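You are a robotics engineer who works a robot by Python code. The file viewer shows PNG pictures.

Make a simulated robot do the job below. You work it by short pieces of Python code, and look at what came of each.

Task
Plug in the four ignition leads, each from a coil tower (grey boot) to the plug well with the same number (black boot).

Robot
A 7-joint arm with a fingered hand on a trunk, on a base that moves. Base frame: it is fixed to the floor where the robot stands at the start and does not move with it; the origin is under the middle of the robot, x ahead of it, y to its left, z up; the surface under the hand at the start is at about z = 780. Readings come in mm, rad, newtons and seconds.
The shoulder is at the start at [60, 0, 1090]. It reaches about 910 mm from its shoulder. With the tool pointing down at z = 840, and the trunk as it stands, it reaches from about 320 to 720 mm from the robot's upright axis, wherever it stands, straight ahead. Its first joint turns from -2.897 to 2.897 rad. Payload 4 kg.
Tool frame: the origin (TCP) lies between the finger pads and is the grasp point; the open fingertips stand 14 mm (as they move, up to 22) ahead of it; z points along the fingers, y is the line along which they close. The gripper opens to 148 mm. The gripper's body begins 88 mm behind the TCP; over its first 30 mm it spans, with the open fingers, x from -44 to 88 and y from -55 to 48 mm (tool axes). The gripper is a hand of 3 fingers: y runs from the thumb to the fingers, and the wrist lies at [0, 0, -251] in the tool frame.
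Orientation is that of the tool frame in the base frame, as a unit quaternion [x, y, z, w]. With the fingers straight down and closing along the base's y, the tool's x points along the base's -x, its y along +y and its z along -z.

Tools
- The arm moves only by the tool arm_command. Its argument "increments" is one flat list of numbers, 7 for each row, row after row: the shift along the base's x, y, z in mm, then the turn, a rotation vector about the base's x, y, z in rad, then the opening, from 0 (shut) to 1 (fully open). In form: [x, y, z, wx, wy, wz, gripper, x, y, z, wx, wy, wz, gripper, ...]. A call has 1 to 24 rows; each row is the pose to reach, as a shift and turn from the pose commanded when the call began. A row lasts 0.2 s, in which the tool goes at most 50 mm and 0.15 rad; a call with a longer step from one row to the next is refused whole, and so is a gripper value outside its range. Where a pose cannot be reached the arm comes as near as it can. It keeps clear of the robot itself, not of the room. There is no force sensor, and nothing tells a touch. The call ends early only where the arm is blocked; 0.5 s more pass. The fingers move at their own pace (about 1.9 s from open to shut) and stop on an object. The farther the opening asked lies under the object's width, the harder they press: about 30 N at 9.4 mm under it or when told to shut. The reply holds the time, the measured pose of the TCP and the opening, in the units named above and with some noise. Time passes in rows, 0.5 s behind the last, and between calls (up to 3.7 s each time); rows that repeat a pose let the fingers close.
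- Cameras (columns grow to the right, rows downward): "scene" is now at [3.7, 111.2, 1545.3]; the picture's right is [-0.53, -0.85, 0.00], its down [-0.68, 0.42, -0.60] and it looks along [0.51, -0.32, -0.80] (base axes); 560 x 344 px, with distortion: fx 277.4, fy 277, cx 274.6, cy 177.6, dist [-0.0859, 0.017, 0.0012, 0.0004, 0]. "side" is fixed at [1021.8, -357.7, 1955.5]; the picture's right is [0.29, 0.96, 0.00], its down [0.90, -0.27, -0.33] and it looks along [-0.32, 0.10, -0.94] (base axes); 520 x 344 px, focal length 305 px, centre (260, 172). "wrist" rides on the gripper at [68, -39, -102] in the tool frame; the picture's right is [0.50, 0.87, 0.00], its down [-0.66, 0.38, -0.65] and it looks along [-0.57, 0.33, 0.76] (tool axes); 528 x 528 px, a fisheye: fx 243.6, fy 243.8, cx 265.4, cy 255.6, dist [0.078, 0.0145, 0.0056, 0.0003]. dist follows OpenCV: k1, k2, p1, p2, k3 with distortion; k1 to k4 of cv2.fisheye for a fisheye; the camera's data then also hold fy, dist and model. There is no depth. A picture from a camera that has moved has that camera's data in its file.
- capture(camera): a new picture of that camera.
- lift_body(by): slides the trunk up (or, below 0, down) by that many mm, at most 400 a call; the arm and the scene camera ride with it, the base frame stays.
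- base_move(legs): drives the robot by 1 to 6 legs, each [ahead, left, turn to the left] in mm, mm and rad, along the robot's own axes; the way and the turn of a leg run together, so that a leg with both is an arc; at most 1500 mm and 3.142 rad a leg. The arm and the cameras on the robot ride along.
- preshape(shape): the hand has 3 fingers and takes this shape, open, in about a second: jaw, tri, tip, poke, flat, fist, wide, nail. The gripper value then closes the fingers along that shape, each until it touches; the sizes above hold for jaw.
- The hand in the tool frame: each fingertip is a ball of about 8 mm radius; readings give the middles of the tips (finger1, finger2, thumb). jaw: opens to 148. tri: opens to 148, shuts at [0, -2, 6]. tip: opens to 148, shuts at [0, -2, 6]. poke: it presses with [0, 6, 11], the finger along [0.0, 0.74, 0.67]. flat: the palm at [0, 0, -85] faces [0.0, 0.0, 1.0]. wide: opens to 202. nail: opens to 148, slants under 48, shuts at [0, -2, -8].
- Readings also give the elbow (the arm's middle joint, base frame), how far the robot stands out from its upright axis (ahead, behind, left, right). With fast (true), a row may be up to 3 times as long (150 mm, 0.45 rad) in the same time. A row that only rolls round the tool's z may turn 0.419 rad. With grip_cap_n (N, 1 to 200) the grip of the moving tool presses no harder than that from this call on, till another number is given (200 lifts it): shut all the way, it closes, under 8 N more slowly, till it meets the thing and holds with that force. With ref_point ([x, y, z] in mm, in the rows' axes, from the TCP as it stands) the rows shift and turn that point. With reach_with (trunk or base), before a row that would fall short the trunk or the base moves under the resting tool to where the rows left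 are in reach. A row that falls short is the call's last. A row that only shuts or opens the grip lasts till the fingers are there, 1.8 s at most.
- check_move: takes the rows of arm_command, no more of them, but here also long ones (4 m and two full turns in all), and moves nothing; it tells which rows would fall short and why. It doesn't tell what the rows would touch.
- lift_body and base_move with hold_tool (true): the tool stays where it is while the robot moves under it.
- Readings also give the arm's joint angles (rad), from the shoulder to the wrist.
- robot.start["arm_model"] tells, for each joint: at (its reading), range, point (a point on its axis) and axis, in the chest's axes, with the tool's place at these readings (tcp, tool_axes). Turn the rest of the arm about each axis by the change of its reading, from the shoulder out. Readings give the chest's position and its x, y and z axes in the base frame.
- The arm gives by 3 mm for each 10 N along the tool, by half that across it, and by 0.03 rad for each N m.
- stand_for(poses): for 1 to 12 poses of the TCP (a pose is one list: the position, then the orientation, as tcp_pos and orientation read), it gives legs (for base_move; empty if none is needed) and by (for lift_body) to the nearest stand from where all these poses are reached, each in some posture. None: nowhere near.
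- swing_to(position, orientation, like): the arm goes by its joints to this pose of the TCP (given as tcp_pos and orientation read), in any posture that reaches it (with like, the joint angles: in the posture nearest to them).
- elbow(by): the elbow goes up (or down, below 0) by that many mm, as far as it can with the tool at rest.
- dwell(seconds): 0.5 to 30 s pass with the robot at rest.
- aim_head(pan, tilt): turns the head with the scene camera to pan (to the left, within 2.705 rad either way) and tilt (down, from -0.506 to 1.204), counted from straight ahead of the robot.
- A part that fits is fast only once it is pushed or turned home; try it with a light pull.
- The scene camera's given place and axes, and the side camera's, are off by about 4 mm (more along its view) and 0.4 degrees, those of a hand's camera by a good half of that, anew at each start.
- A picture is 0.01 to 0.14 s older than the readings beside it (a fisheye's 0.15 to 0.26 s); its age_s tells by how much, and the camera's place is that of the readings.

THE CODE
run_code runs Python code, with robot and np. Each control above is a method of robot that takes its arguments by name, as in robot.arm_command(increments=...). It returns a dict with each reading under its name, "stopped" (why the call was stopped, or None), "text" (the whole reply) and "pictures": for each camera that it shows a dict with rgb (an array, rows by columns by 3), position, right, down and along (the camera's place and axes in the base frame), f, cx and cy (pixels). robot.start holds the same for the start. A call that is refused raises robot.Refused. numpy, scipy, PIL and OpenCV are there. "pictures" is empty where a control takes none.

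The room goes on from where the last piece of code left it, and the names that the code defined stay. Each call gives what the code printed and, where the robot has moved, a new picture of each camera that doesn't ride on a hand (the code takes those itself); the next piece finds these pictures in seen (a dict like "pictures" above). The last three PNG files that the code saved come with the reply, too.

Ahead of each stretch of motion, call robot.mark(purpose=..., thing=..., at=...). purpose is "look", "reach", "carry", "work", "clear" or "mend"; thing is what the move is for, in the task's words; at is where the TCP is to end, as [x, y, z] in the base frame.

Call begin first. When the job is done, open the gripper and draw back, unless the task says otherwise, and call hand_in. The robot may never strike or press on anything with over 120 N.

Request:
begin()

```text
The code runs in /workdir/runs/start0.
clock: 0.0
tcp_pos: [340.4, -320.8, 1243.5]
orientation: [0.0, 1.0, 0.0, 0.0]
width: 148.1
shape: jaw
fingertips: [[71.2, 40.9, 6.5], [-70.4, 40.9, 5.7], [0.7, -81.7, 6.0]]
joint angles: [1.194, 0.246, 0.457, 1.192, -0.108, 1.724, -2.337]
elbow: [115.4, -101.3, 1409.4]
trunk travel left (down, up): [-525.0, 65.0]
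robot x, y, heading: [2.6, -0.1, 0.003]
stands out: [423.0, 285.0, 300.0, 411.0]
chest position: [0.7, -0.2, 1089.1]
chest axes: [[1.0, 0.0, 0.0], [0.0, 1.0, 0.0], [0.0, 0.0, 1.0]]
head pan, tilt: [-0.559, 0.923]
at 0 s; pictures: scene, side
```

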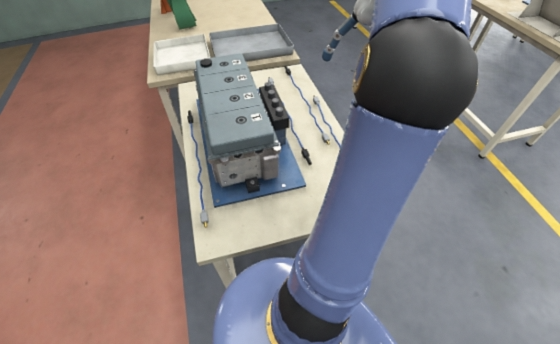

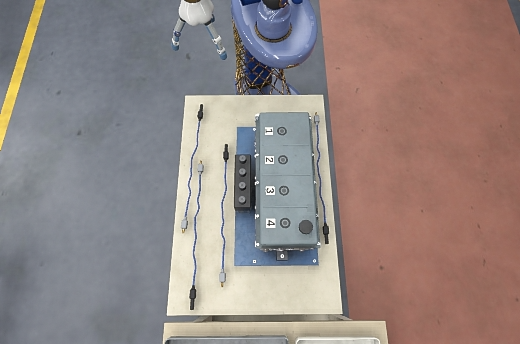

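```python
import cv2, json
from PIL import Image
s=robot.start
print({k:v for k,v in s.items() if k not in('pictures','text')})
for k,p in s['pictures'].items():
    print(k,{a:b for a,b in p.items() if a!='rgb'}, p['rgb'].shape)
def save(name,rgb,crop=None,z=3):
    im=Image.fromarray(rgb)
    if crop: im=im.crop(crop)
    im=im.resize((int(im.width*z),int(im.height*z)),Image.LANCZOS)
    im.save(name)
save('side.png',s['pictures']['side']['rgb'],(150,80,360,330),5)
save('scene.png',s['pictures']['scene']['rgb'],(160,30,360,250),5)
w=robot.capture(camera='wrist')
print(w['text'])
pw=w['pictures']['wrist']
print({a:b for a,b in pw.items() if a!='rgb'})
save('wrist.png',pw['rgb'],None,2)
```

```text
{'stopped': None, 'clock': 0.0, 'tcp_pos': [340.4, -320.8, 1243.5], 'orientation': [0.0, 1.0, 0.0, 0.0], 'width': 148.1, 'shape': 'jaw', 'fingertips': [[71.2, 40.9, 6.5], [-70.4, 40.9, 5.7], [0.7, -81.7, 6.0]], 'joint angles': [1.194, 0.246, 0.457, 1.192, -0.108, 1.724, -2.337], 'elbow': [115.4, -101.3, 1409.4], 'trunk travel left (down, up)': [-525.0, 65.0], 'robot x, y, heading': [2.6, -0.1, 0.003], 'stands out': [423.0, 285.0, 300.0, 411.0], 'chest position': [0.7, -0.2, 1089.1], 'chest axes': [[1.0, 0.0, 0.0], [0.0, 1.0, 0.0], [0.0, 0.0, 1.0]], 'head pan, tilt': [-0.559, 0.923], 'arm_model': {'at': [1.19398, 0.24679, 0.45658, 1.19276, -0.10873, 1.72508, -2.3363], 'range': [[-2.86234, 2.86234], [-1.46608, 2.05949], [-2.56563, 2.56563], [0.03491, 2.56563], [-2.86234, 2.86234], [-2.00713, 2.00713], [-3.00197, 3.00197]], 'point': [[60.0, 0.0, -161.7], [60.0, 0.0, 0.2], [69.1, -22.9, 98.1], [116.9, -100.0, 318.6], [183.8, -169.9, 370.4], [340.3, -320.6, 404.3], [340.4, -320.6, 334.3]], 'axis': [[0.0, 0.0, -1.0], [0.9298, 0.368, 0.0], [0.0899, -0.2271, 0.9697], [0.6772, 0.7279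, 0.1077], [0.7119, -0.6852, 0.1542], [0.6934, 0.7206, 0.0006], [0.0007, 0.0001, -1.0]], 'slides': [False, False, False, False, False, False, False], 'tcp': [340.5, -320.6, 153.7], 'tool_axes': [[-1.0, 0.0008, -0.0007], [0.0008, 1.0, 0.0001], [0.0007, 0.0001, -1.0]]}}
scene {'position': array([   3.7,  111.2, 1545.3]), 'right': array([-0.5297, -0.8482,  0.    ]), 'down': array([-0.6761,  0.4223, -0.6038]), 'along': array([ 0.5121, -0.3198, -0.7971]), 'f': 277.4, 'cx': 274.6, 'cy': 177.6, 'fy': 277.0, 'dist': array([-0.0859,  0.017 ,  0.0012,  0.0004,  0.    ]), 'model': 'radial', 'age_s': 0.023} (344, 560, 3)
wrist {'position': array([ 271.2, -362.5, 1344.2]), 'right': array([-0.4993,  0.8664, -0.0011]), 'down': array([0.6545, 0.3781, 0.6547]), 'along': array([ 0.5676,  0.3262, -0.7559]), 'f': 243.6, 'cx': 265.4, 'cy': 255.6, 'fy': 243.8, 'dist': array([0.078 , 0.0145, 0.0056, 0.0003]), 'model': 'fisheye', 'age_s': 0.243} (528, 528, 3)
side {'position': array([1021.8, -357.7, 1955.5]), 'right': array([0.2885, 0.9575, 0.    ]), 'down': array([ 0.9041, -0.2725, -0.3293]), 'along': array([-0.3153,  0.095 , -0.9442]), 'f': 305.2, 'cx': 260.0, 'cy': 172.0, 'age_s': 0.107} (344, 520, 3)
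taken
{'position': array([ 271.2, -362.5, 1344.2]), 'right': array([-0.4993,  0.8664, -0.0011]), 'down': array([0.6545, 0.3781, 0.6547]), 'along': array([ 0.5676,  0.3262, -0.7559]), 'f': 243.6, 'cx': 265.4, 'cy': 255.6, 'fy': 243.8, 'dist': array([0.078 , 0.0145, 0.0056, 0.0003]), 'model': 'fisheye', 'age_s': 0.243}
at 0 s; pictures: side.png, scene.png, wrist.png
```

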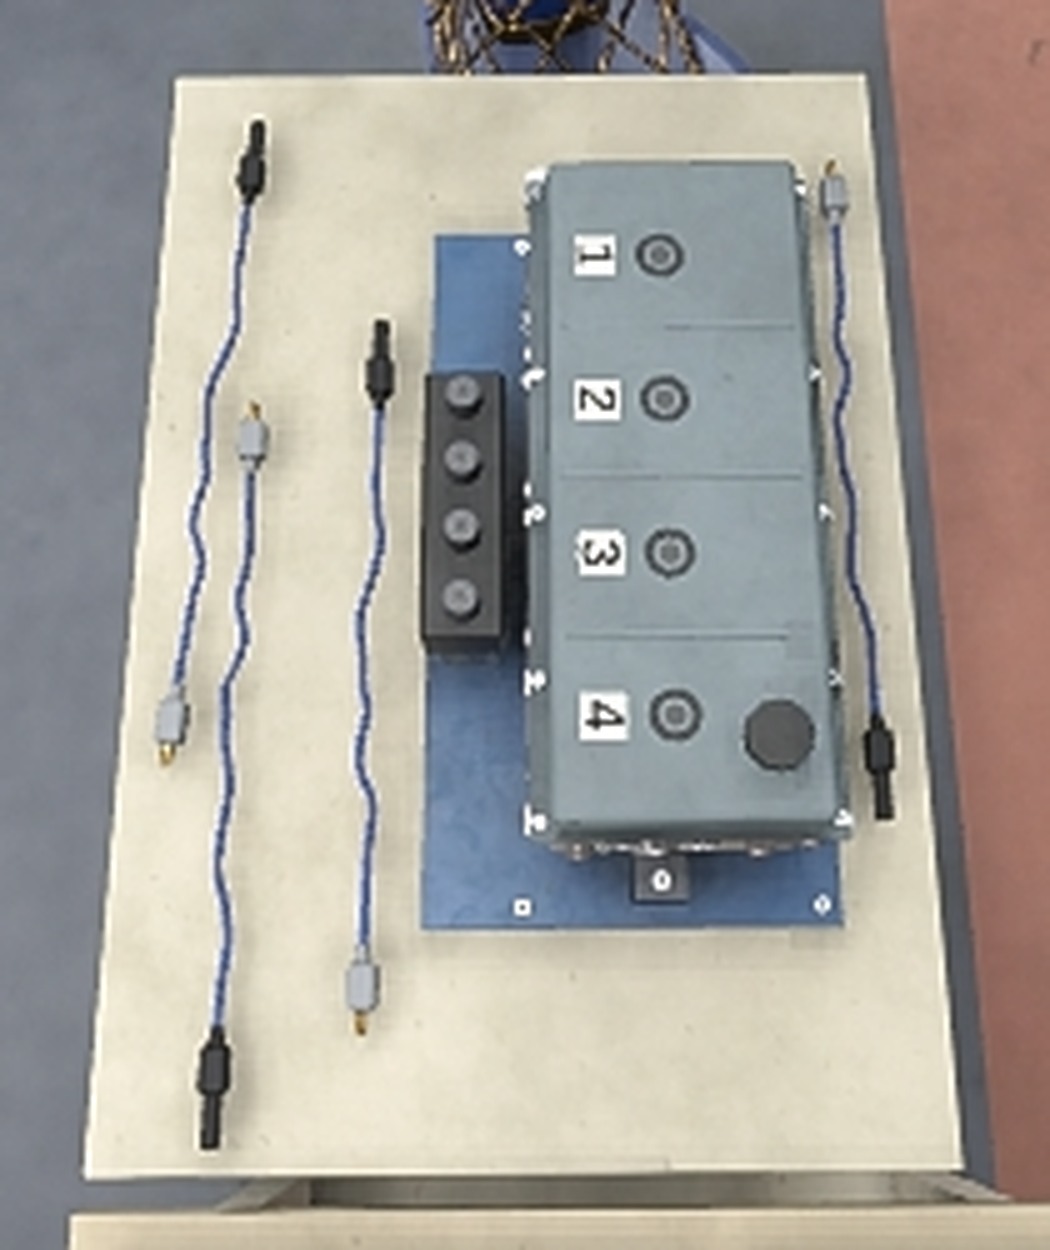

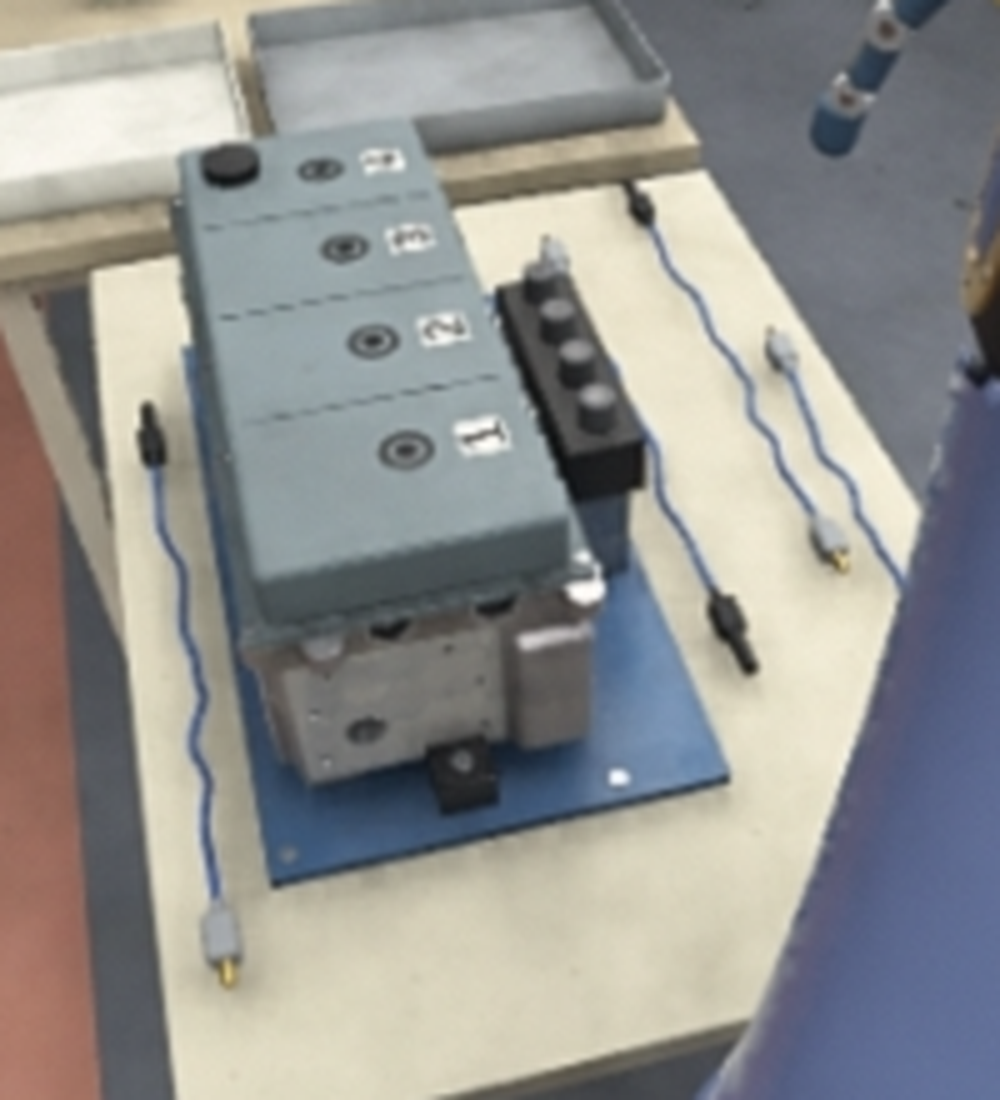

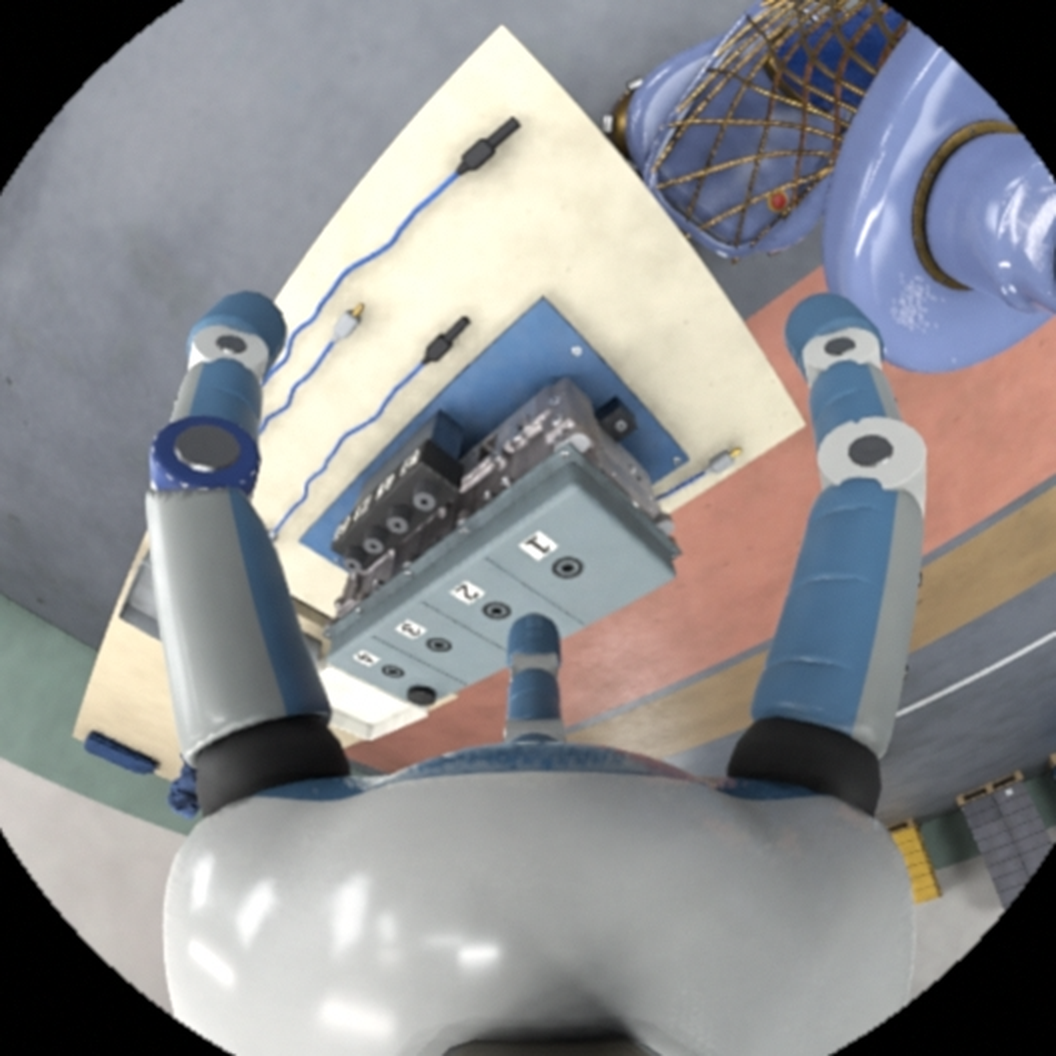

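```python
from scipy.spatial.transform import Rotation as Rot
def ray(p,uv):
    u,v=uv
    fx=p['f'];fy=p.get('fy',fx)
    x=(u-p['cx'])/fx;y=(v-p['cy'])/fy
    m=p.get('model')
    if m=='fisheye':
        k=p['dist'];rd=np.hypot(x,y);th=rd
        for i in range(30):
            f=th*(1+k[0]*th**2+k[1]*th**4+k[2]*th**6+k[3]*th**8)-rd
            df=1+3*k[0]*th**2+5*k[1]*th**4+7*k[2]*th**6+9*k[3]*th**8
            th-=f/df
        d=np.array([x/rd*np.sin(th),y/rd*np.sin(th),np.cos(th)]) if rd>1e-9 else np.array([0,0,1.])
    elif m=='radial':
        q=cv2.undistortPoints(np.array([[[u,v]]],float),np.array([[fx,0,p['cx']],[0,fy,p['cy']],[0,0,1]]),np.array(p['dist']))[0,0]
        d=np.array([q[0],q[1],1])
    else: d=np.array([x,y,1])
    D=d[0]*np.array(p['right'])+d[1]*np.array(p['down'])+d[2]*np.array(p['along'])
    return np.array(p['position'],float),D/np.linalg.norm(D)
def proj(p,X):
    X=np.asarray(X,float);d=X-np.array(p['position'])
    c=np.stack([d@np.array(p['right']),d@np.array(p['down']),d@np.array(p['along'])],-1)
    fx=p['f'];fy=p.get('fy',fx);m=p.get('model')
    if m=='fisheye':
        k=p['dist'];r=np.hypot(c[...,0],c[...,1]);th=np.arctan2(r,c[...,2])
        rd=th*(1+k[0]*th**2+k[1]*th**4+k[2]*th**6+k[3]*th**8)
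        x=c[...,0]/np.maximum(r,1e-9)*rd;y=c[...,1]/np.maximum(r,1e-9)*rd
    else:
        x=c[...,0]/c[...,2];y=c[...,1]/c[...,2]
        if m=='radial':
            k1,k2,p1,p2,k3=p['dist'];r2=x*x+y*y;g=1+k1*r2+k2*r2**2+k3*r2**3
            x,y=x*g+2*p1*x*y+p2*(r2+2*x*x),y*g+p1*(r2+2*y*y)+2*p2*x*y
    return np.stack([x*fx+p['cx'],y*fy+p['cy']],-1)
def onz(p,uv,z):
    o,d=ray(p,uv);return o+d*(z-o[2])/d[2]
def tri(obs):
    A=np.zeros((3,3));b=np.zeros(3);rs=[ray(p,uv) for p,uv in obs]
    for o,d in rs:
        M=np.eye(3)-np.outer(d,d);A+=M;b+=M@o
    X=np.linalg.solve(A,b)
    return X,[round(float(np.linalg.norm(np.cross(X-o,d))),1) for o,d in rs]
def zp(uv,crop,z): # zoomed px -> px
    return ((uv[0]+.5)/z-.5+crop[0],(uv[1]+.5)/z-.5+crop[1])
def avgcap(cam,n=6):
    ps=[robot.capture(camera=cam)['pictures'][cam] for i in range(n)]
    p=dict(ps[-1]);p['rgb']=np.mean([q['rgb'].astype(float) for q in ps],0).round().astype(np.uint8)
    for k in('position','right','down','along'): p[k]=np.mean([q[k] for q in ps],0)
    return p
def view(p,center,size,n=900,up=None):
    # rectified pinhole view looking at center, size mm across
    o=np.array(p['position'],float);a=np.array(center)-o;L=np.linalg.norm(a);a/=L
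    upv=np.array([0,0,1.]) if up is None else np.array(up,float)
    r=np.cross(a,upv);r/=np.linalg.norm(r);d=np.cross(a,r)
    g=(np.arange(n)-(n-1)/2)/n*size
    X=np.array(center)+g[None,:,None]*r+g[:,None,None]*d
    uv=proj(p,X).astype(np.float32)
    im=cv2.remap(p['rgb'],uv[...,0],uv[...,1],cv2.INTER_CUBIC)
    q=dict(position=o,right=r,down=d,along=a,f=L*n/size,cx=(n-1)/2,cy=(n-1)/2,rgb=im)
    return q
S0=avgcap('side');C0=avgcap('scene');W0=avgcap('wrist')
print(robot.capture(camera='side')['text'])
cs=(150,80,360,330);cc=(160,30,360,250)
sid=lambda u,v:(S0,zp((u,v),cs,5));sce=lambda u,v:(C0,zp((u,v),cc,5));wri=lambda u,v:(W0,zp((u,v),(0,0),2))
pts={'w1':[sid(659,255),sce(406,450),wri(568,568)],'w2':[sid(664,399),sce(373,341),wri(497,610)],'w3':[sid(669,553),sce(344,247),wri(439,645)],'w4':[sid(675,715),sce(319,169),wri(393,671)],
't1':[sid(462,390),sce(597,399),wri(424,501)],'t2':[sid(461,456),sce(577,353),wri(398,525)],'t3':[sid(460,524),sce(558,310),wri(374,546)],'t4':[sid(459,594),sce(541,271),wri(353,566)],
'gA_tip':[sid(254,403),sce(845,571),wri(361,304)],'gA':[sid(252,440),sce(829,535),wri(346,325)],
'bB_tip':[sid(381,321),sce(753,670),wri(467,319)],'bB':[sid(379,375),sce(727,615),wri(439,347)],
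'gD':[sid(833,192),sce(221,935),wri(722,462)],'plate':[sid(435,235),sce(730,777),wri(544,297)]}
for k,o in pts.items():
    X,e=tri(o);print(k,X.round(1),e)
v=view(W0,[570,-300,910],260);save('a.png',v['rgb'],None,1)
```

```text
taken
w1 [ 580.9 -141.  1001.2] [5.9, 7.7, 3.2]
w2 [ 684.2 -171.5 1000.7] [5.7, 8.3, 4.1]
w3 [ 787.8 -201.8 1001.5] [5.9, 8.7, 4.3]
w4 [ 889.1 -231.3 1000.8] [5.9, 9.6, 5.0]
t1 [ 617.4 -297.4  947.4] [5.2, 7.0, 3.1]
t2 [ 665.2 -311.2  948.3] [5.4, 6.9, 3.4]
t3 [ 713.1 -325.4  948.7] [5.3, 7.3, 3.9]
t4 [ 760.6 -339.2  949.3] [5.4, 6.6, 3.5]
gA_tip [ 514.  -455.7  787.5] [4.4, 5.9, 3.2]
gA [ 546.3 -464.1  792.3] [4.3, 5.9, 4.7]
bB_tip [ 472.3 -336.6  788.1] [4.8, 4.9, 3.0]
bB [ 520.7 -350.4  791.2] [5.0, 6.9, 4.4]
gD [469.8  68.2 791.6] [6.6, 8.8, 2.5]
plate [ 406.4 -270.9  784.3] [5.8, 6.3, 2.7]
at 0 s; pictures: a.png
```

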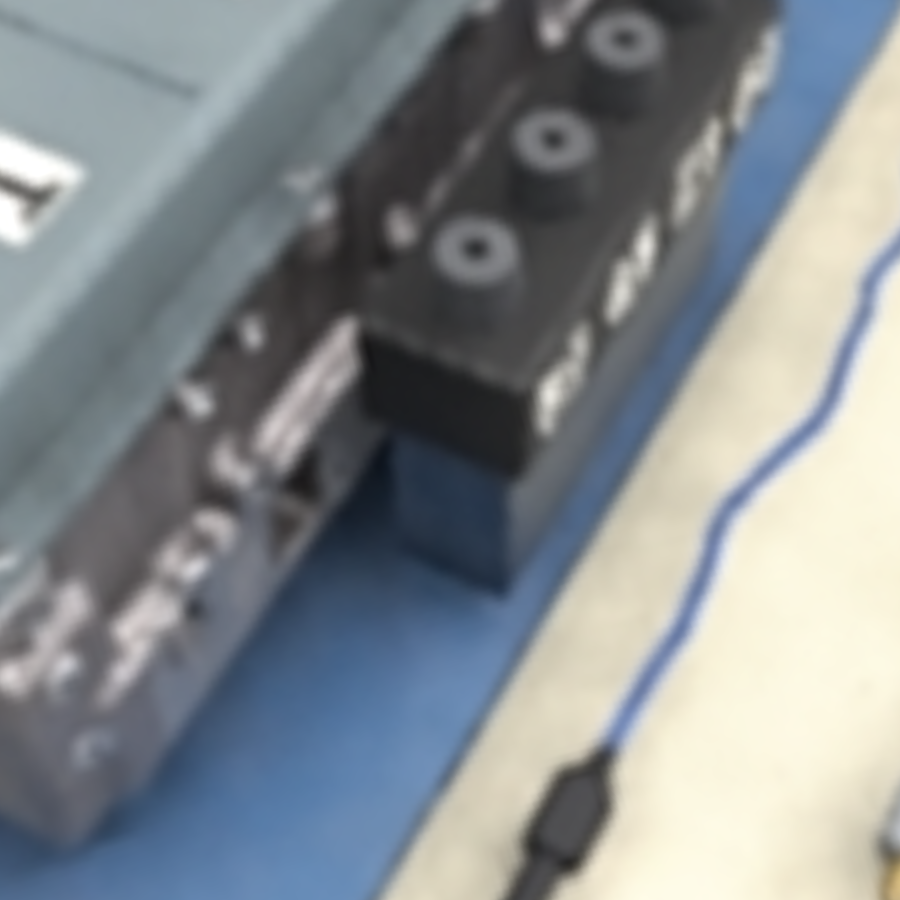

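```python
from scipy.optimize import least_squares
def adj(p,x):
    q=dict(p);R=Rot.from_rotvec(x[3:6]).as_matrix()
    q['position']=np.array(p['position'])+x[:3]
    for k in('right','down','along'): q[k]=R@np.array(p[k])
    return q
names=list(pts)
def res(x):
    cams={id(S0):adj(S0,x[0:6]),id(C0):adj(C0,x[6:12]),id(W0):adj(W0,x[12:18])}
    r=[]
    for i,k in enumerate(names):
        X=x[18+3*i:21+3*i]
        for p,uv in pts[k]: r+=list((proj(cams[id(p)],X)-uv)/0.5)
    sg=np.array([4,4,4,.007,.007,.007]*2+[2,2,2,.004,.004,.004])
    return np.r_[r,x[:18]/sg]
x0=np.r_[np.zeros(18),np.concatenate([tri(pts[k])[0] for k in names])]
sol=least_squares(res,x0,x_scale='jac');print(sol.cost,sol.x[:18].round(4))
for i,k in enumerate(names):print(k,sol.x[18+3*i:21+3*i].round(1))
xs,xc=sol.x[0:6],sol.x[6:12]
S0a=adj(S0,xs);C0a=adj(C0,xc);W0a=adj(W0,sol.x[12:18])
P={k:sol.x[18+3*i:21+3*i] for i,k in enumerate(names)}
U=P['w4']-P['w1'];U[2]=0;U/=np.linalg.norm(U);V=np.array([-U[1],U[0],0]);Z=np.array([0,0,1.]);O=P['w1']*[1,1,0]
print(U,np.degrees(np.arctan2(U[1],U[0])))
def E(u,v,z):return O+u*U+v*V+z*Z
def uvz(X):d=np.array(X)-O;return np.array([d@U,d@V,d[2]])
def ortho(p,z,ur,vr,s=1.5,grid=50):
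    us=np.arange(ur[0],ur[1],1/s);vs=np.arange(vr[1],vr[0],-1/s)
    X=O+us[None,:,None]*U+vs[:,None,None]*V+z*Z
    uv=proj(p,X).astype(np.float32);im=cv2.remap(p['rgb'],uv[...,0],uv[...,1],cv2.INTER_CUBIC)
    if grid:
        ov=im.copy()
        for u in range(int(np.ceil(ur[0]/grid)*grid),int(ur[1]),grid):
            c=int((u-ur[0])*s);cv2.line(ov,(c,0),(c,im.shape[0]),(255,0,0),1);cv2.putText(im,str(u),(c+2,12),0,.4,(255,0,0),1)
        for v in range(int(np.ceil(vr[0]/grid)*grid),int(vr[1]),grid):
            c=int((vr[1]-v)*s);cv2.line(ov,(0,c),(im.shape[1],c),(255,0,0),1);cv2.putText(im,str(v),(2,c-2),0,.4,(255,0,0),1)
        im=cv2.addWeighted(im,.75,ov,.25,0)
    return im
for k in names: print(k,uvz(P[k]).round(1))
print('robot',uvz([0,0,0]))
Image.fromarray(ortho(S0a,787,(-350,650),(-450,280),1.5)).save('a.png')
Image.fromarray(ortho(S0a,1000,(-150,450),(-250,180),2)).save('b.png')
save('c.png',S0['rgb'],(150,0,330,100),6)
```

```text
6.162392510870507 [ 2.0494e+00  2.0031e+00  1.2512e+00  2.1000e-03  1.0000e-04 -4.7000e-03
  2.3350e-01 -3.0550e+00 -4.1945e+00  1.0000e-03  4.3000e-03 -4.0000e-03
 -5.7070e-01  2.6300e-01  7.3590e-01  1.6000e-03 -7.0000e-04  7.0000e-04]
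w1 [ 579.8 -139.3  998.7]
w2 [ 683.1 -170.2  997.8]
w3 [ 786.8 -201.   998.6]
w4 [ 888.2 -231.   997.6]
t1 [ 616.  -296.2  944.6]
t2 [ 663.6 -309.9  945.5]
t3 [ 711.4 -324.3  945.7]
t4 [ 759.  -338.1  946.5]
gA_tip [ 511.8 -454.2  784.3]
gA [ 543.6 -462.3  788.9]
bB_tip [ 470.2 -334.3  785.4]
bB [ 518.3 -348.4  787.8]
gD [469.4  70.9 788.8]
plate [ 404.3 -268.4  781.5]
[ 0.95852529 -0.28500749  0.        ] -16.559296200309745
w1 [  0.    0.  998.7]
w2 [ 1.078e+02 -2.000e-01  9.978e+02]
w3 [ 2.160e+02 -2.000e-01  9.986e+02]
w4 [321.8   0.  997.6]
t1 [  79.4 -140.1  944.6]
t2 [ 128.9 -139.7  945.5]
t3 [ 178.8 -139.8  945.7]
t4 [ 228.4 -139.5  946.5]
gA_tip [  24.6 -321.3  784.3]
gA [  57.4 -319.9  788.9]
bB_tip [ -49.5 -218.2  785.4]
bB [ 7.000e-01 -2.180e+02  7.878e+02]
gD [-165.7  170.   788.8]
plate [-131.4 -173.8  781.5]
robot [-595.43559667  -31.74542191    0.        ]
at 0 s; pictures: a.png, b.png, c.png
```

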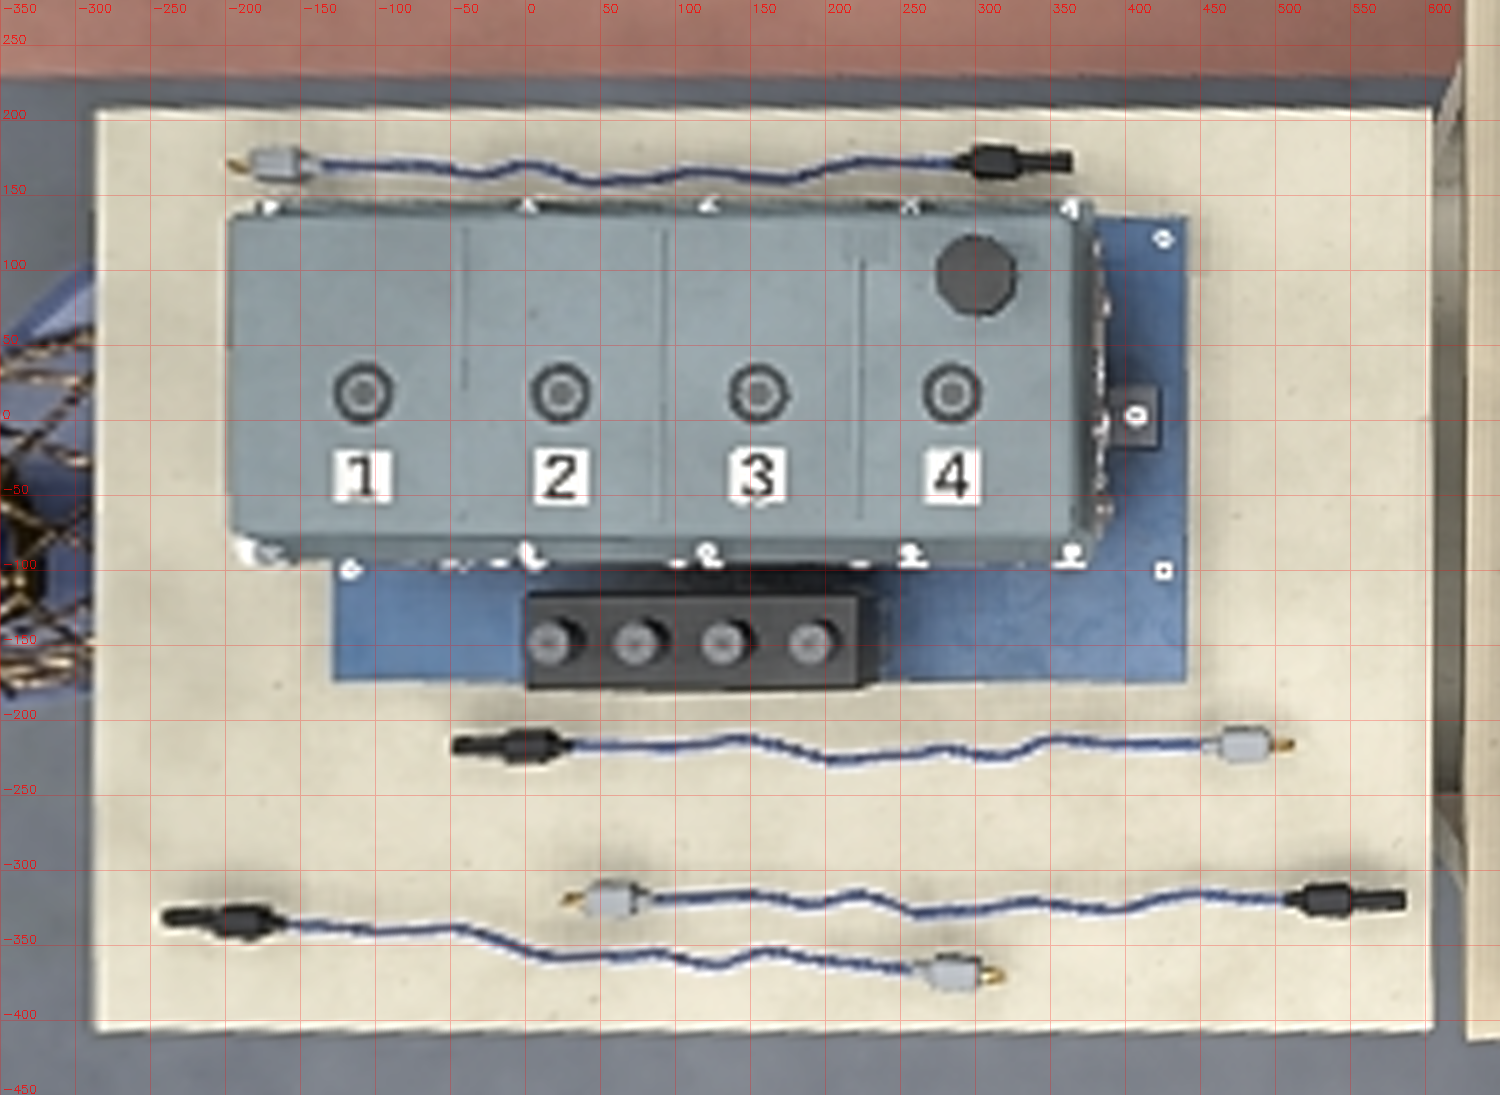

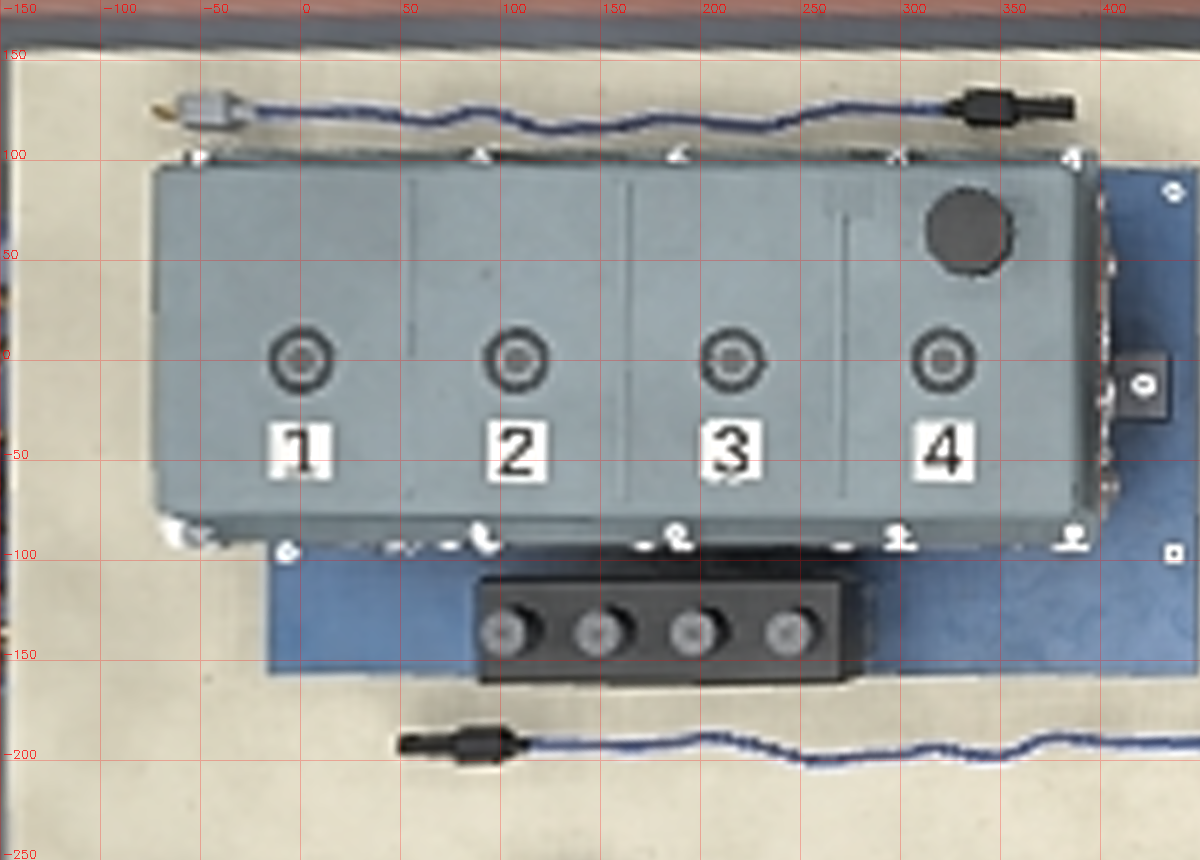

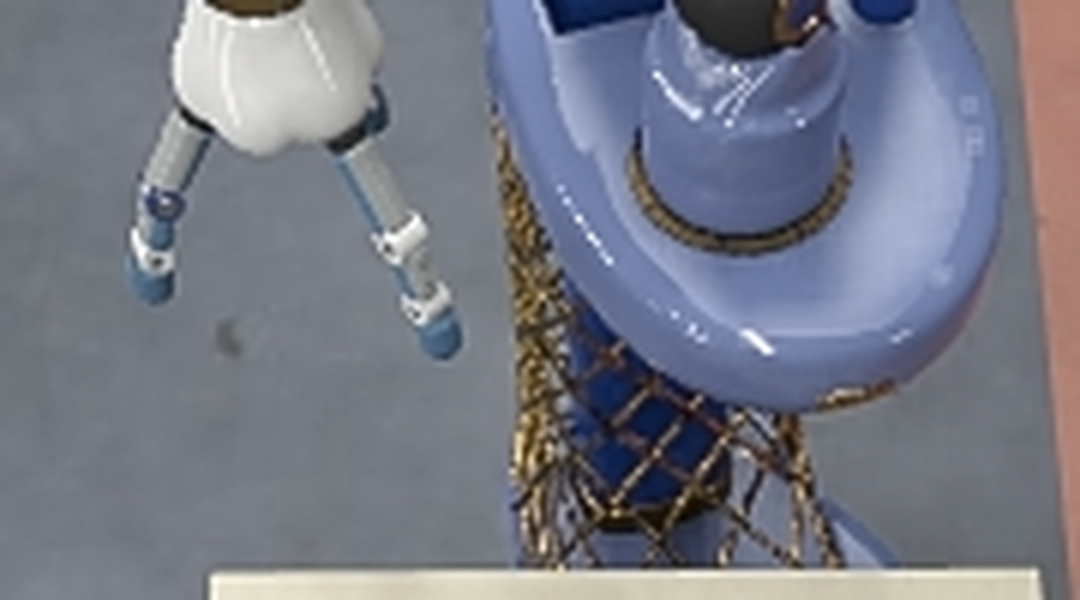

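```python
am=robot.start['arm_model']
q0=np.array(am['at']);JR=np.array(am['range']);JP=np.array(am['point']);JA=np.array(am['axis']);JA/=np.linalg.norm(JA,axis=1)[:,None]
T0=np.array(am['tcp']);R0=Rot.from_matrix(np.array(am['tool_axes']).T).as_matrix()
def fk(q,chest=(np.array([0.7,-0.2,1089.1]),np.eye(3))):
    R=np.eye(3);t=np.zeros(3);pts=[]
    for i in range(7):
        pts.append(R@JP[i]+t)
        Ri=Rot.from_rotvec(JA[i]*(q[i]-q0[i])).as_matrix()
        t=t+R@(JP[i]-Ri@JP[i]);R=R@Ri
    c,C=chest
    return C@(R@T0+t)+c,C@R@R0,np.array(pts)@C.T+c
def ik(p,R,chest,qi,q3=0.0):
    def f(q):
        a,b,_=fk(q,chest)
        return np.r_[(a-p),300*Rot.from_matrix(b@R.T).as_rotvec(),3*(q[2]-q3),0.3*(q-qi)]
    s=least_squares(f,np.clip(qi,JR[:,0]+.01,JR[:,1]-.01),bounds=(JR[:,0],JR[:,1]))
    return s.x,np.linalg.norm(s.fun[:6])
def chest_at(u,v,head,z=1089.):
    h=np.arctan2(U[1],U[0])+head
    return E(u,v,z),Rot.from_rotvec([0,0,h]).as_matrix()
def dirv(deg): return np.cos(np.radians(deg))*U+np.sin(np.radians(deg))*V
def Rpick(d,al):
    a=np.radians(al);z=np.cos(a)*d-np.sin(a)*Z;y=-np.sin(a)*d-np.cos(a)*Z
    return np.c_[np.cross(y,z),y,z]
def Rins(l,al): # l: side on which the wrist lies
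    a=np.radians(al);z=-np.sin(a)*l-np.cos(a)*Z;y=-np.cos(a)*l+np.sin(a)*Z
    return np.c_[np.cross(y,z),y,z]
BOX={'eng':([-76,-95,780],[400,106,970]),'cover':([-73,-80,780],[390,97,998]),'coil':([52,-167,780],[256,-112,926]),'table':([-286,-408,740],[605,208,779])}
def boxd(X,b):
    x=uvz(X);lo,hi=np.array(b[0]),np.array(b[1]);return np.linalg.norm(np.maximum(0,np.maximum(lo-x,x-hi)))
def armclear(q,chest):
    p,R,J=fk(q,chest);out={}
    for n,(a,b) in {'upper':(J[1],J[3]),'fore':(J[3],J[5]),'hand':(J[5],p-95*R[:,2]),'cam':(p+R@[68,-39,-102],p+R@[68,-39,-120])}.items():
        out[n]=round(min(boxd(a+(b-a)*t,bx) for t in np.linspace(0,1,15) for bx in BOX.values()))
    return out
PIN=np.array([0,11,12.])
for al in(42,47):
  R=Rpick(-U,al);p=E(-158,170,791)-R@PIN
  for (bu,bv) in[(-595,-32),(-595,80),(-595,170),(-560,330)]:
    for zc in(1089,1150):
      ch=chest_at(bu,bv,np.radians(16.6),zc)
      for q3 in(0,.45):
        q,e=ik(p,R,ch,np.array([0,.9,0,1,0,1.6,.5]),q3)
        print(al,bu,bv,zc,q.round(2),round(e,1),armclear(q,ch))
print([x for x in dir(robot) if not x.startswith('_')])
```

```text
42 -595 -32 1089 [-0.02  1.25  0.    1.05  0.23  1.65  0.24] 0.0 {'upper': 223, 'fore': 58, 'hand': 64, 'cam': 129}
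42 -595 -32 1089 [ 0.19  1.29  0.44  1.05 -0.12  1.64  0.45] 0.0 {'upper': 203, 'fore': 43, 'hand': 64, 'cam': 129}
42 -595 -32 1150 [-0.02  1.4   0.    0.94  0.23  1.62  0.23] 0.0 {'upper': 226, 'fore': 59, 'hand': 64, 'cam': 129}
42 -595 -32 1150 [ 0.17  1.44  0.44  0.94 -0.17  1.61  0.44] 0.0 {'upper': 209, 'fore': 47, 'hand': 64, 'cam': 129}
42 -595 80 1089 [0.16 1.17 0.   1.22 0.09 1.59 0.09] 0.0 {'upper': 240, 'fore': 64, 'hand': 64, 'cam': 129}
42 -595 80 1089 [ 0.41  1.22  0.44  1.22 -0.24  1.6   0.33] 0.0 {'upper': 222, 'fore': 56, 'hand': 64, 'cam': 129}
42 -595 80 1150 [0.16 1.32 0.   1.12 0.09 1.54 0.08] 0.0 {'upper': 244, 'fore': 64, 'hand': 64, 'cam': 129}
42 -595 80 1150 [ 0.4   1.37  0.44  1.12 -0.29  1.56  0.32] 0.0 {'upper': 226, 'fore': 57, 'hand': 64, 'cam': 129}
42 -595 170 1089 [ 0.32  1.16  0.    1.24 -0.02  1.57 -0.02] 0.0 {'upper': 252, 'fore': 64, 'hand': 64, 'cam': 129}
42 -595 170 1089 [ 0.57  1.21  0.44  1.24 -0.36  1.62  0.22] 0.0 {'upper': 231, 'fore': 63, 'hand': 64, 'cam': 129}
42 -595 170 1150 [ 0.32  1.31  0.    1.15 -0.02  1.52 -0.02] 0.0 {'upper': 255, 'fore': 64, 'hand': 64, 'cam': 129}
42 -595 170 1150 [ 0.56  1.36  0.44  1.15 -0.41  1.58  0.22] 0.0 {'upper': 234, 'fore': 63, 'hand': 64, 'cam': 129}
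42 -560 330 1089 [ 0.61  1.14 -0.    1.28 -0.24  1.53 -0.21] 0.0 {'upper': 277, 'fore': 64, 'hand': 64, 'cam': 129}
42 -560 330 1089 [ 0.87  1.2   0.44  1.28 -0.57  1.63  0.02] 0.0 {'upper': 251, 'fore': 64, 'hand': 64, 'cam': 129}
42 -560 330 1150 [ 0.61  1.29 -0.    1.19 -0.24  1.48 -0.2 ] 0.0 {'upper': 279, 'fore': 64, 'hand': 64, 'cam': 129}
42 -560 330 1150 [ 0.86  1.35  0.44  1.19 -0.62  1.58  0.03] 0.0 {'upper': 253, 'fore': 64, 'hand': 64, 'cam': 129}
47 -595 -32 1089 [-0.03  1.16  0.    1.18  0.22  1.52  0.23] 0.0 {'upper': 248, 'fore': 65, 'hand': 64, 'cam': 133}
47 -595 -32 1089 [ 0.21  1.21  0.44  1.18 -0.14  1.52  0.47] 0.0 {'upper': 227, 'fore': 54, 'hand': 64, 'cam': 133}
47 -595 -32 1150 [-0.03  1.31  0.    1.09  0.22  1.47  0.22] 0.0 {'upper': 253, 'fore': 66, 'hand': 64, 'cam': 133}
47 -595 -32 1150 [ 0.19  1.36  0.44  1.09 -0.19  1.47  0.46] 0.0 {'upper': 233, 'fore': 56, 'hand': 64, 'cam': 133}
47 -595 80 1089 [0.16 1.1  0.   1.33 0.09 1.46 0.09] 0.0 {'upper': 265, 'fore': 67, 'hand': 64, 'cam': 133}
47 -595 80 1089 [ 0.42  1.15  0.44  1.33 -0.25  1.48  0.34] 0.0 {'upper': 246, 'fore': 63, 'hand': 64, 'cam': 133}
47 -595 80 1150 [0.16 1.24 0.   1.25 0.09 1.4  0.08] 0.0 {'upper': 269, 'fore': 67, 'hand': 64, 'cam': 133}
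47 -595 80 1150 [ 0.42  1.29  0.44  1.25 -0.31  1.43  0.34] 0.0 {'upper': 250, 'fore': 63, 'hand': 64, 'cam': 133}
47 -595 170 1089 [ 0.32  1.08  0.    1.36 -0.02  1.45 -0.02] 0.0 {'upper': 275, 'fore': 67, 'hand': 64, 'cam': 133}
47 -595 170 1089 [ 0.59  1.14  0.44  1.36 -0.36  1.5   0.23] 0.0 {'upper': 255, 'fore': 67, 'hand': 64, 'cam': 133}
47 -595 170 1150 [ 0.32  1.23  0.    1.28 -0.02  1.39 -0.02] 0.0 {'upper': 279, 'fore': 67, 'hand': 64, 'cam': 133}
47 -595 170 1150 [ 0.58  1.28  0.44  1.28 -0.41  1.44  0.24] 0.0 {'upper': 258, 'fore': 67, 'hand': 64, 'cam': 133}
47 -560 330 1089 [ 0.62  1.07 -0.    1.39 -0.23  1.41 -0.21] 0.0 {'upper': 298, 'fore': 67, 'hand': 64, 'cam': 133}
47 -560 330 1089 [ 0.9   1.13  0.44  1.39 -0.56  1.51  0.03] 0.0 {'upper': 273, 'fore': 67, 'hand': 64, 'cam': 133}
47 -560 330 1150 [ 0.62  1.22 -0.    1.31 -0.23  1.35 -0.2 ] 0.0 {'upper': 300, 'fore': 67, 'hand': 64, 'cam': 133}
47 -560 330 1150 [ 0.89  1.27  0.44  1.31 -0.62  1.46  0.05] 0.0 {'upper': 275, 'fore': 67, 'hand': 64, 'cam': 133}
['Refused', 'start']
at 0 s; pictures: none, as the robot has not moved
```

```python
from scipy.interpolate import CubicSpline, PchipInterpolator
from scipy.spatial.transform import RotationSpline, Slerp
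ST={'p':np.array(robot.start['tcp_pos'],float),'R':Rot.from_quat(robot.start['orientation']).as_matrix(),'g':1.0,'r':robot.start}
def chest_of(r): return np.array(r['chest position']),np.array(r['chest axes']).T
def plan(wps,vmax=42,wmax=.125,ease=True,nmin=1,gfrac=1.0):
    # wps: list of (p,R,g); smooth path from the commanded pose
    ps=[ST['p']]+[np.array(w[0],float) for w in wps];Rs=[ST['R']]+[w[1] for w in wps];gs=[ST['g']]+[w[2] for w in wps]
    rr=Rot.from_matrix(np.array(Rs))
    d=[max(np.linalg.norm(ps[i+1]-ps[i])/vmax,(rr[i+1]*rr[i].inv()).magnitude()/wmax,1e-3) for i in range(len(wps))]
    t=np.r_[0,np.cumsum(d)];tt=np.linspace(0,t[-1],600)
    PP=PchipInterpolator(t,np.array([uvz(p) for p in ps]))(tt);PP=O+PP@np.array([U,V,Z])
    RR=Slerp(t,rr)(tt);GG=np.interp(tt,t,gs)
    ds=np.maximum(np.linalg.norm(np.diff(PP,axis=0),axis=1)/vmax,(RR[1:]*RR[:-1].inv()).magnitude()/wmax)+1e-9
    s=np.r_[0,np.cumsum(ds)];L=s[-1]
    n=max(nmin,int(np.ceil(L+(1.2 if ease and L>1 else 0))))
    w=np.ones(n)
    if ease and n>2: w[0]=.55;w[-1]=.4
    c=np.cumsum(w)/w.sum()*L;ti=np.interp(c,s,tt)
    PPi=np.array([np.interp(ti,tt,PP[:,k]) for k in range(3)]).T
    return [(PPi[i],Slerp(t,rr)([min(ti[i],t[-1])])[0].as_matrix(),float(np.interp(ti[i],tt,GG))) for i in range(n)]
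def rows_of(path):
    o=[]
    for p,R,g in path: o+=list(p-ST['p'])+list(Rot.from_matrix(R@ST['R'].T).as_rotvec())+[float(np.clip(g,0,1))]
    return [round(float(x),5) for x in o]
def show(r):
    ST['r']=r
    Rm=Rot.from_quat(r['orientation']).as_matrix()
    print('t',r['clock'],'stopped',r['stopped'],'tcp uvz',uvz(r['tcp_pos']).round(1),'err',(uvz(r['tcp_pos'])-uvz(ST['p'])).round(1),Rot.from_matrix(Rm@ST['R'].T).as_rotvec().round(3),'w',r['width'],r['fingertips'],'\n  q',r['joint angles'],'elbow',uvz(r['elbow']).round(0),'chestz',r['chest position'][2])
def run(path,**kw):
    for i in range(0,len(path),24):
        ch=path[i:i+24]
        r=robot.arm_command(increments=rows_of(ch),**kw)
        ST['p'],ST['R'],ST['g']=ch[-1]
        bad=r['stopped'] or np.linalg.norm(np.array(r['tcp_pos'])-ST['p'])>12
        if bad: show(r);print(r['text']);raise RuntimeError('short')
    show(r);return r
def check(path):
    st=max(1,int(np.ceil(len(path)/23)));pp=path[::st]+([path[-1]] if (len(path)-1)%st else [])
    print(len(path),'rows',robot.check_move(increments=rows_of(pp))['text'])
def pathclear(path,q=None):
    r=ST['r'];ch=chest_of(r);q=np.array(r['joint angles']);q3=q[2]
    for i,(p,R,g) in enumerate(path):
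        q,e=ik(p,R,ch,q,q3)
        if i%2==0 or i==len(path)-1: print(i,uvz(p).round(0),q.round(2),round(e,1),armclear(q,ch))
AL=45
RgD=Rpick(-U,AL);pgD=E(-158,170,791)-RgD@PIN
hov=pgD+95*Z+4*V
Rmid=Slerp([0,1],Rot.from_matrix(np.array([ST['R'],RgD])))([.8])[0].as_matrix()
path=plan([(E(-180,125,1075),Rmid,.4),(hov,RgD,.3)])
check(path);pathclear(path)
```

```text
19 rows every row is in reach
fingertips at the last pose, as now bent (base frame): [[523.0, 133.0, 869.0], [482.0, -3.0, 869.0], [419.0, 90.0, 956.0]]
0 [-178. -221. 1243.] [ 1.15  0.21  0.46  1.24 -0.12  1.72 -2.23] 0.0 {'upper': 399, 'fore': 515, 'hand': 381, 'cam': 430}
2 [-179. -146. 1236.] [ 0.95  0.14  0.46  1.36 -0.18  1.73 -1.82] 0.0 {'upper': 399, 'fore': 494, 'hand': 350, 'cam': 397}
4 [-179.  -79. 1219.] [ 0.74  0.15  0.46  1.4  -0.23  1.79 -1.4 ] 0.0 {'upper': 399, 'fore': 468, 'hand': 326, 'cam': 374}
6 [-180.  -19. 1195.] [ 0.56  0.23  0.46  1.41 -0.24  1.84 -1.  ] 0.0 {'upper': 399, 'fore': 434, 'hand': 297, 'cam': 352}
8 [-180.   33. 1165.] [ 0.42  0.34  0.46  1.39 -0.22  1.89 -0.63] 0.0 {'upper': 399, 'fore': 393, 'hand': 262, 'cam': 320}
10 [-180.   77. 1130.] [ 0.32  0.46  0.46  1.36 -0.17  1.91 -0.3 ] 0.0 {'upper': 399, 'fore': 348, 'hand': 222, 'cam': 281}
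12 [-180.  113. 1091.] [ 0.26  0.59  0.46  1.33 -0.11  1.9  -0.  ] 0.0 {'upper': 399, 'fore': 300, 'hand': 180, 'cam': 244}
14 [-176.  145. 1033.] [ 0.23  0.74  0.46  1.31 -0.06  1.83  0.25] 0.0 {'upper': 381, 'fore': 236, 'hand': 128, 'cam': 200}
16 [-165.  165.  956.] [ 0.21  0.92  0.46  1.25 -0.06  1.73  0.4 ] 0.0 {'upper': 324, 'fore': 160, 'hand': 81, 'cam': 159}
18 [-157.  174.  902.] [ 0.21  1.06  0.46  1.19 -0.07  1.69  0.49] 0.0 {'upper': 277, 'fore': 112, 'hand': 69, 'cam': 144}
at 0 s; pictures: scene, side
```

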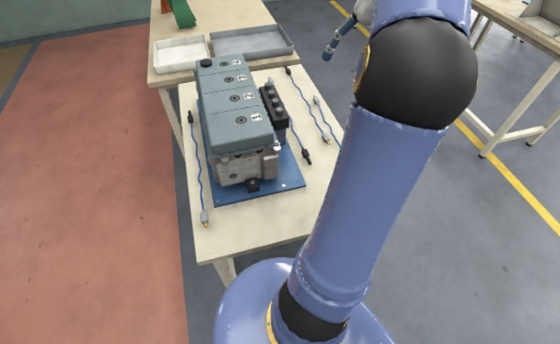

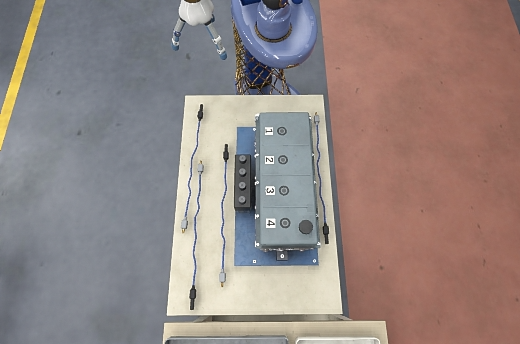

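```python
hov=pgD-75*RgD[:,2]+12*Z+4*V
path=plan([(E(-160,130,1060),Rmid,.4),(hov,RgD,.3)])
check(path);pathclear(path)
```

```text
19 rows every row is in reach
fingertips at the last pose, as now bent (base frame): [[573.0, 118.0, 839.0], [533.0, -18.0, 839.0], [470.0, 75.0, 926.0]]
0 [-178. -220. 1243.] [ 1.15  0.21  0.46  1.24 -0.12  1.72 -2.23] 0.0 {'upper': 399, 'fore': 515, 'hand': 381, 'cam': 429}
2 [-177. -140. 1234.] [ 0.94  0.14  0.46  1.36 -0.18  1.73 -1.8 ] 0.0 {'upper': 399, 'fore': 491, 'hand': 347, 'cam': 394}
4 [-176.  -69. 1215.] [ 0.71  0.17  0.46  1.4  -0.23  1.78 -1.36] 0.0 {'upper': 399, 'fore': 463, 'hand': 320, 'cam': 368}
6 [-173.   -6. 1187.] [ 0.52  0.26  0.46  1.4  -0.24  1.84 -0.94] 0.0 {'upper': 399, 'fore': 425, 'hand': 288, 'cam': 341}
8 [-170.   47. 1153.] [ 0.38  0.39  0.46  1.36 -0.22  1.88 -0.56] 0.0 {'upper': 399, 'fore': 379, 'hand': 247, 'cam': 303}
10 [-166.   91. 1113.] [ 0.29  0.54  0.46  1.3  -0.17  1.9  -0.24] 0.0 {'upper': 399, 'fore': 330, 'hand': 201, 'cam': 260}
12 [-161.  124. 1070.] [ 0.24  0.68  0.46  1.24 -0.12  1.9   0.05] 0.0 {'upper': 395, 'fore': 279, 'hand': 157, 'cam': 221}
14 [-146.  152. 1003.] [ 0.2   0.88  0.46  1.15 -0.1   1.85  0.27] 0.0 {'upper': 338, 'fore': 208, 'hand': 100, 'cam': 173}
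16 [-122.  168.  926.] [ 0.18  1.11  0.46  0.97 -0.12  1.84  0.39] 0.0 {'upper': 261, 'fore': 136, 'hand': 70, 'cam': 143}
18 [-104.  174.  872.] [ 0.15  1.3   0.46  0.76 -0.14  1.87  0.46] 0.0 {'upper': 204, 'fore': 88, 'hand': 68, 'cam': 136}
at 0 s; pictures: scene, side
```

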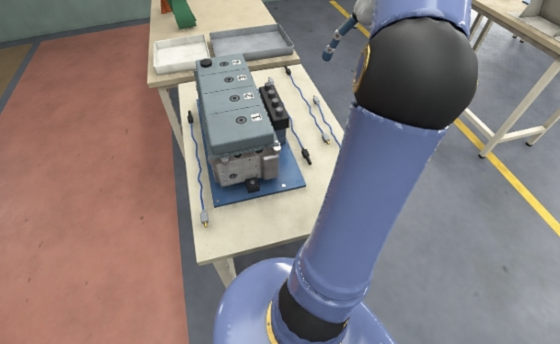

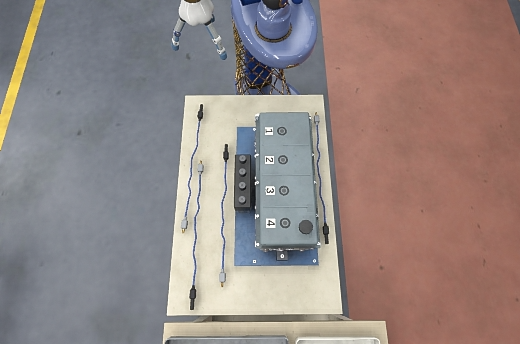

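```python
RgD=Rpick(dirv(185),AL);pgD=E(-158,170,791)-RgD@PIN
hov=pgD-70*RgD[:,2]+15*Z
path=plan([(E(-162,135,1060),Rmid,.4),(hov,RgD,.3)])
robot.mark(purpose='reach',thing='grey boot of the lead behind the engine',at=list(pgD))
r=run(path)
W1=avgcap('wrist');save('a.png',W1['rgb'],None,2)
S=avgcap('side',3);save('b.png',S['rgb'],(240,40,380,220),6)
v=view(W1,E(-166,170,790),110);save('c.png',v['rgb'],None,1)
```

```text
t 4.5 stopped None tcp uvz [-108.3  173.9  871.8] err [-0.4 -0.5  0. ] [0.    0.005 0.001] w 44.0 [[25.5, 15.1, 6.5], [-25.9, 14.8, 6.9], [0.3, -30.2, 6.5]] 
  q [0.079, 1.288, 0.328, 0.747, -0.08, 1.888, 0.349] elbow [-214.   66. 1154.] chestz 1089.3
at 4 s; pictures: scene, side, a.png, b.png, c.png
```

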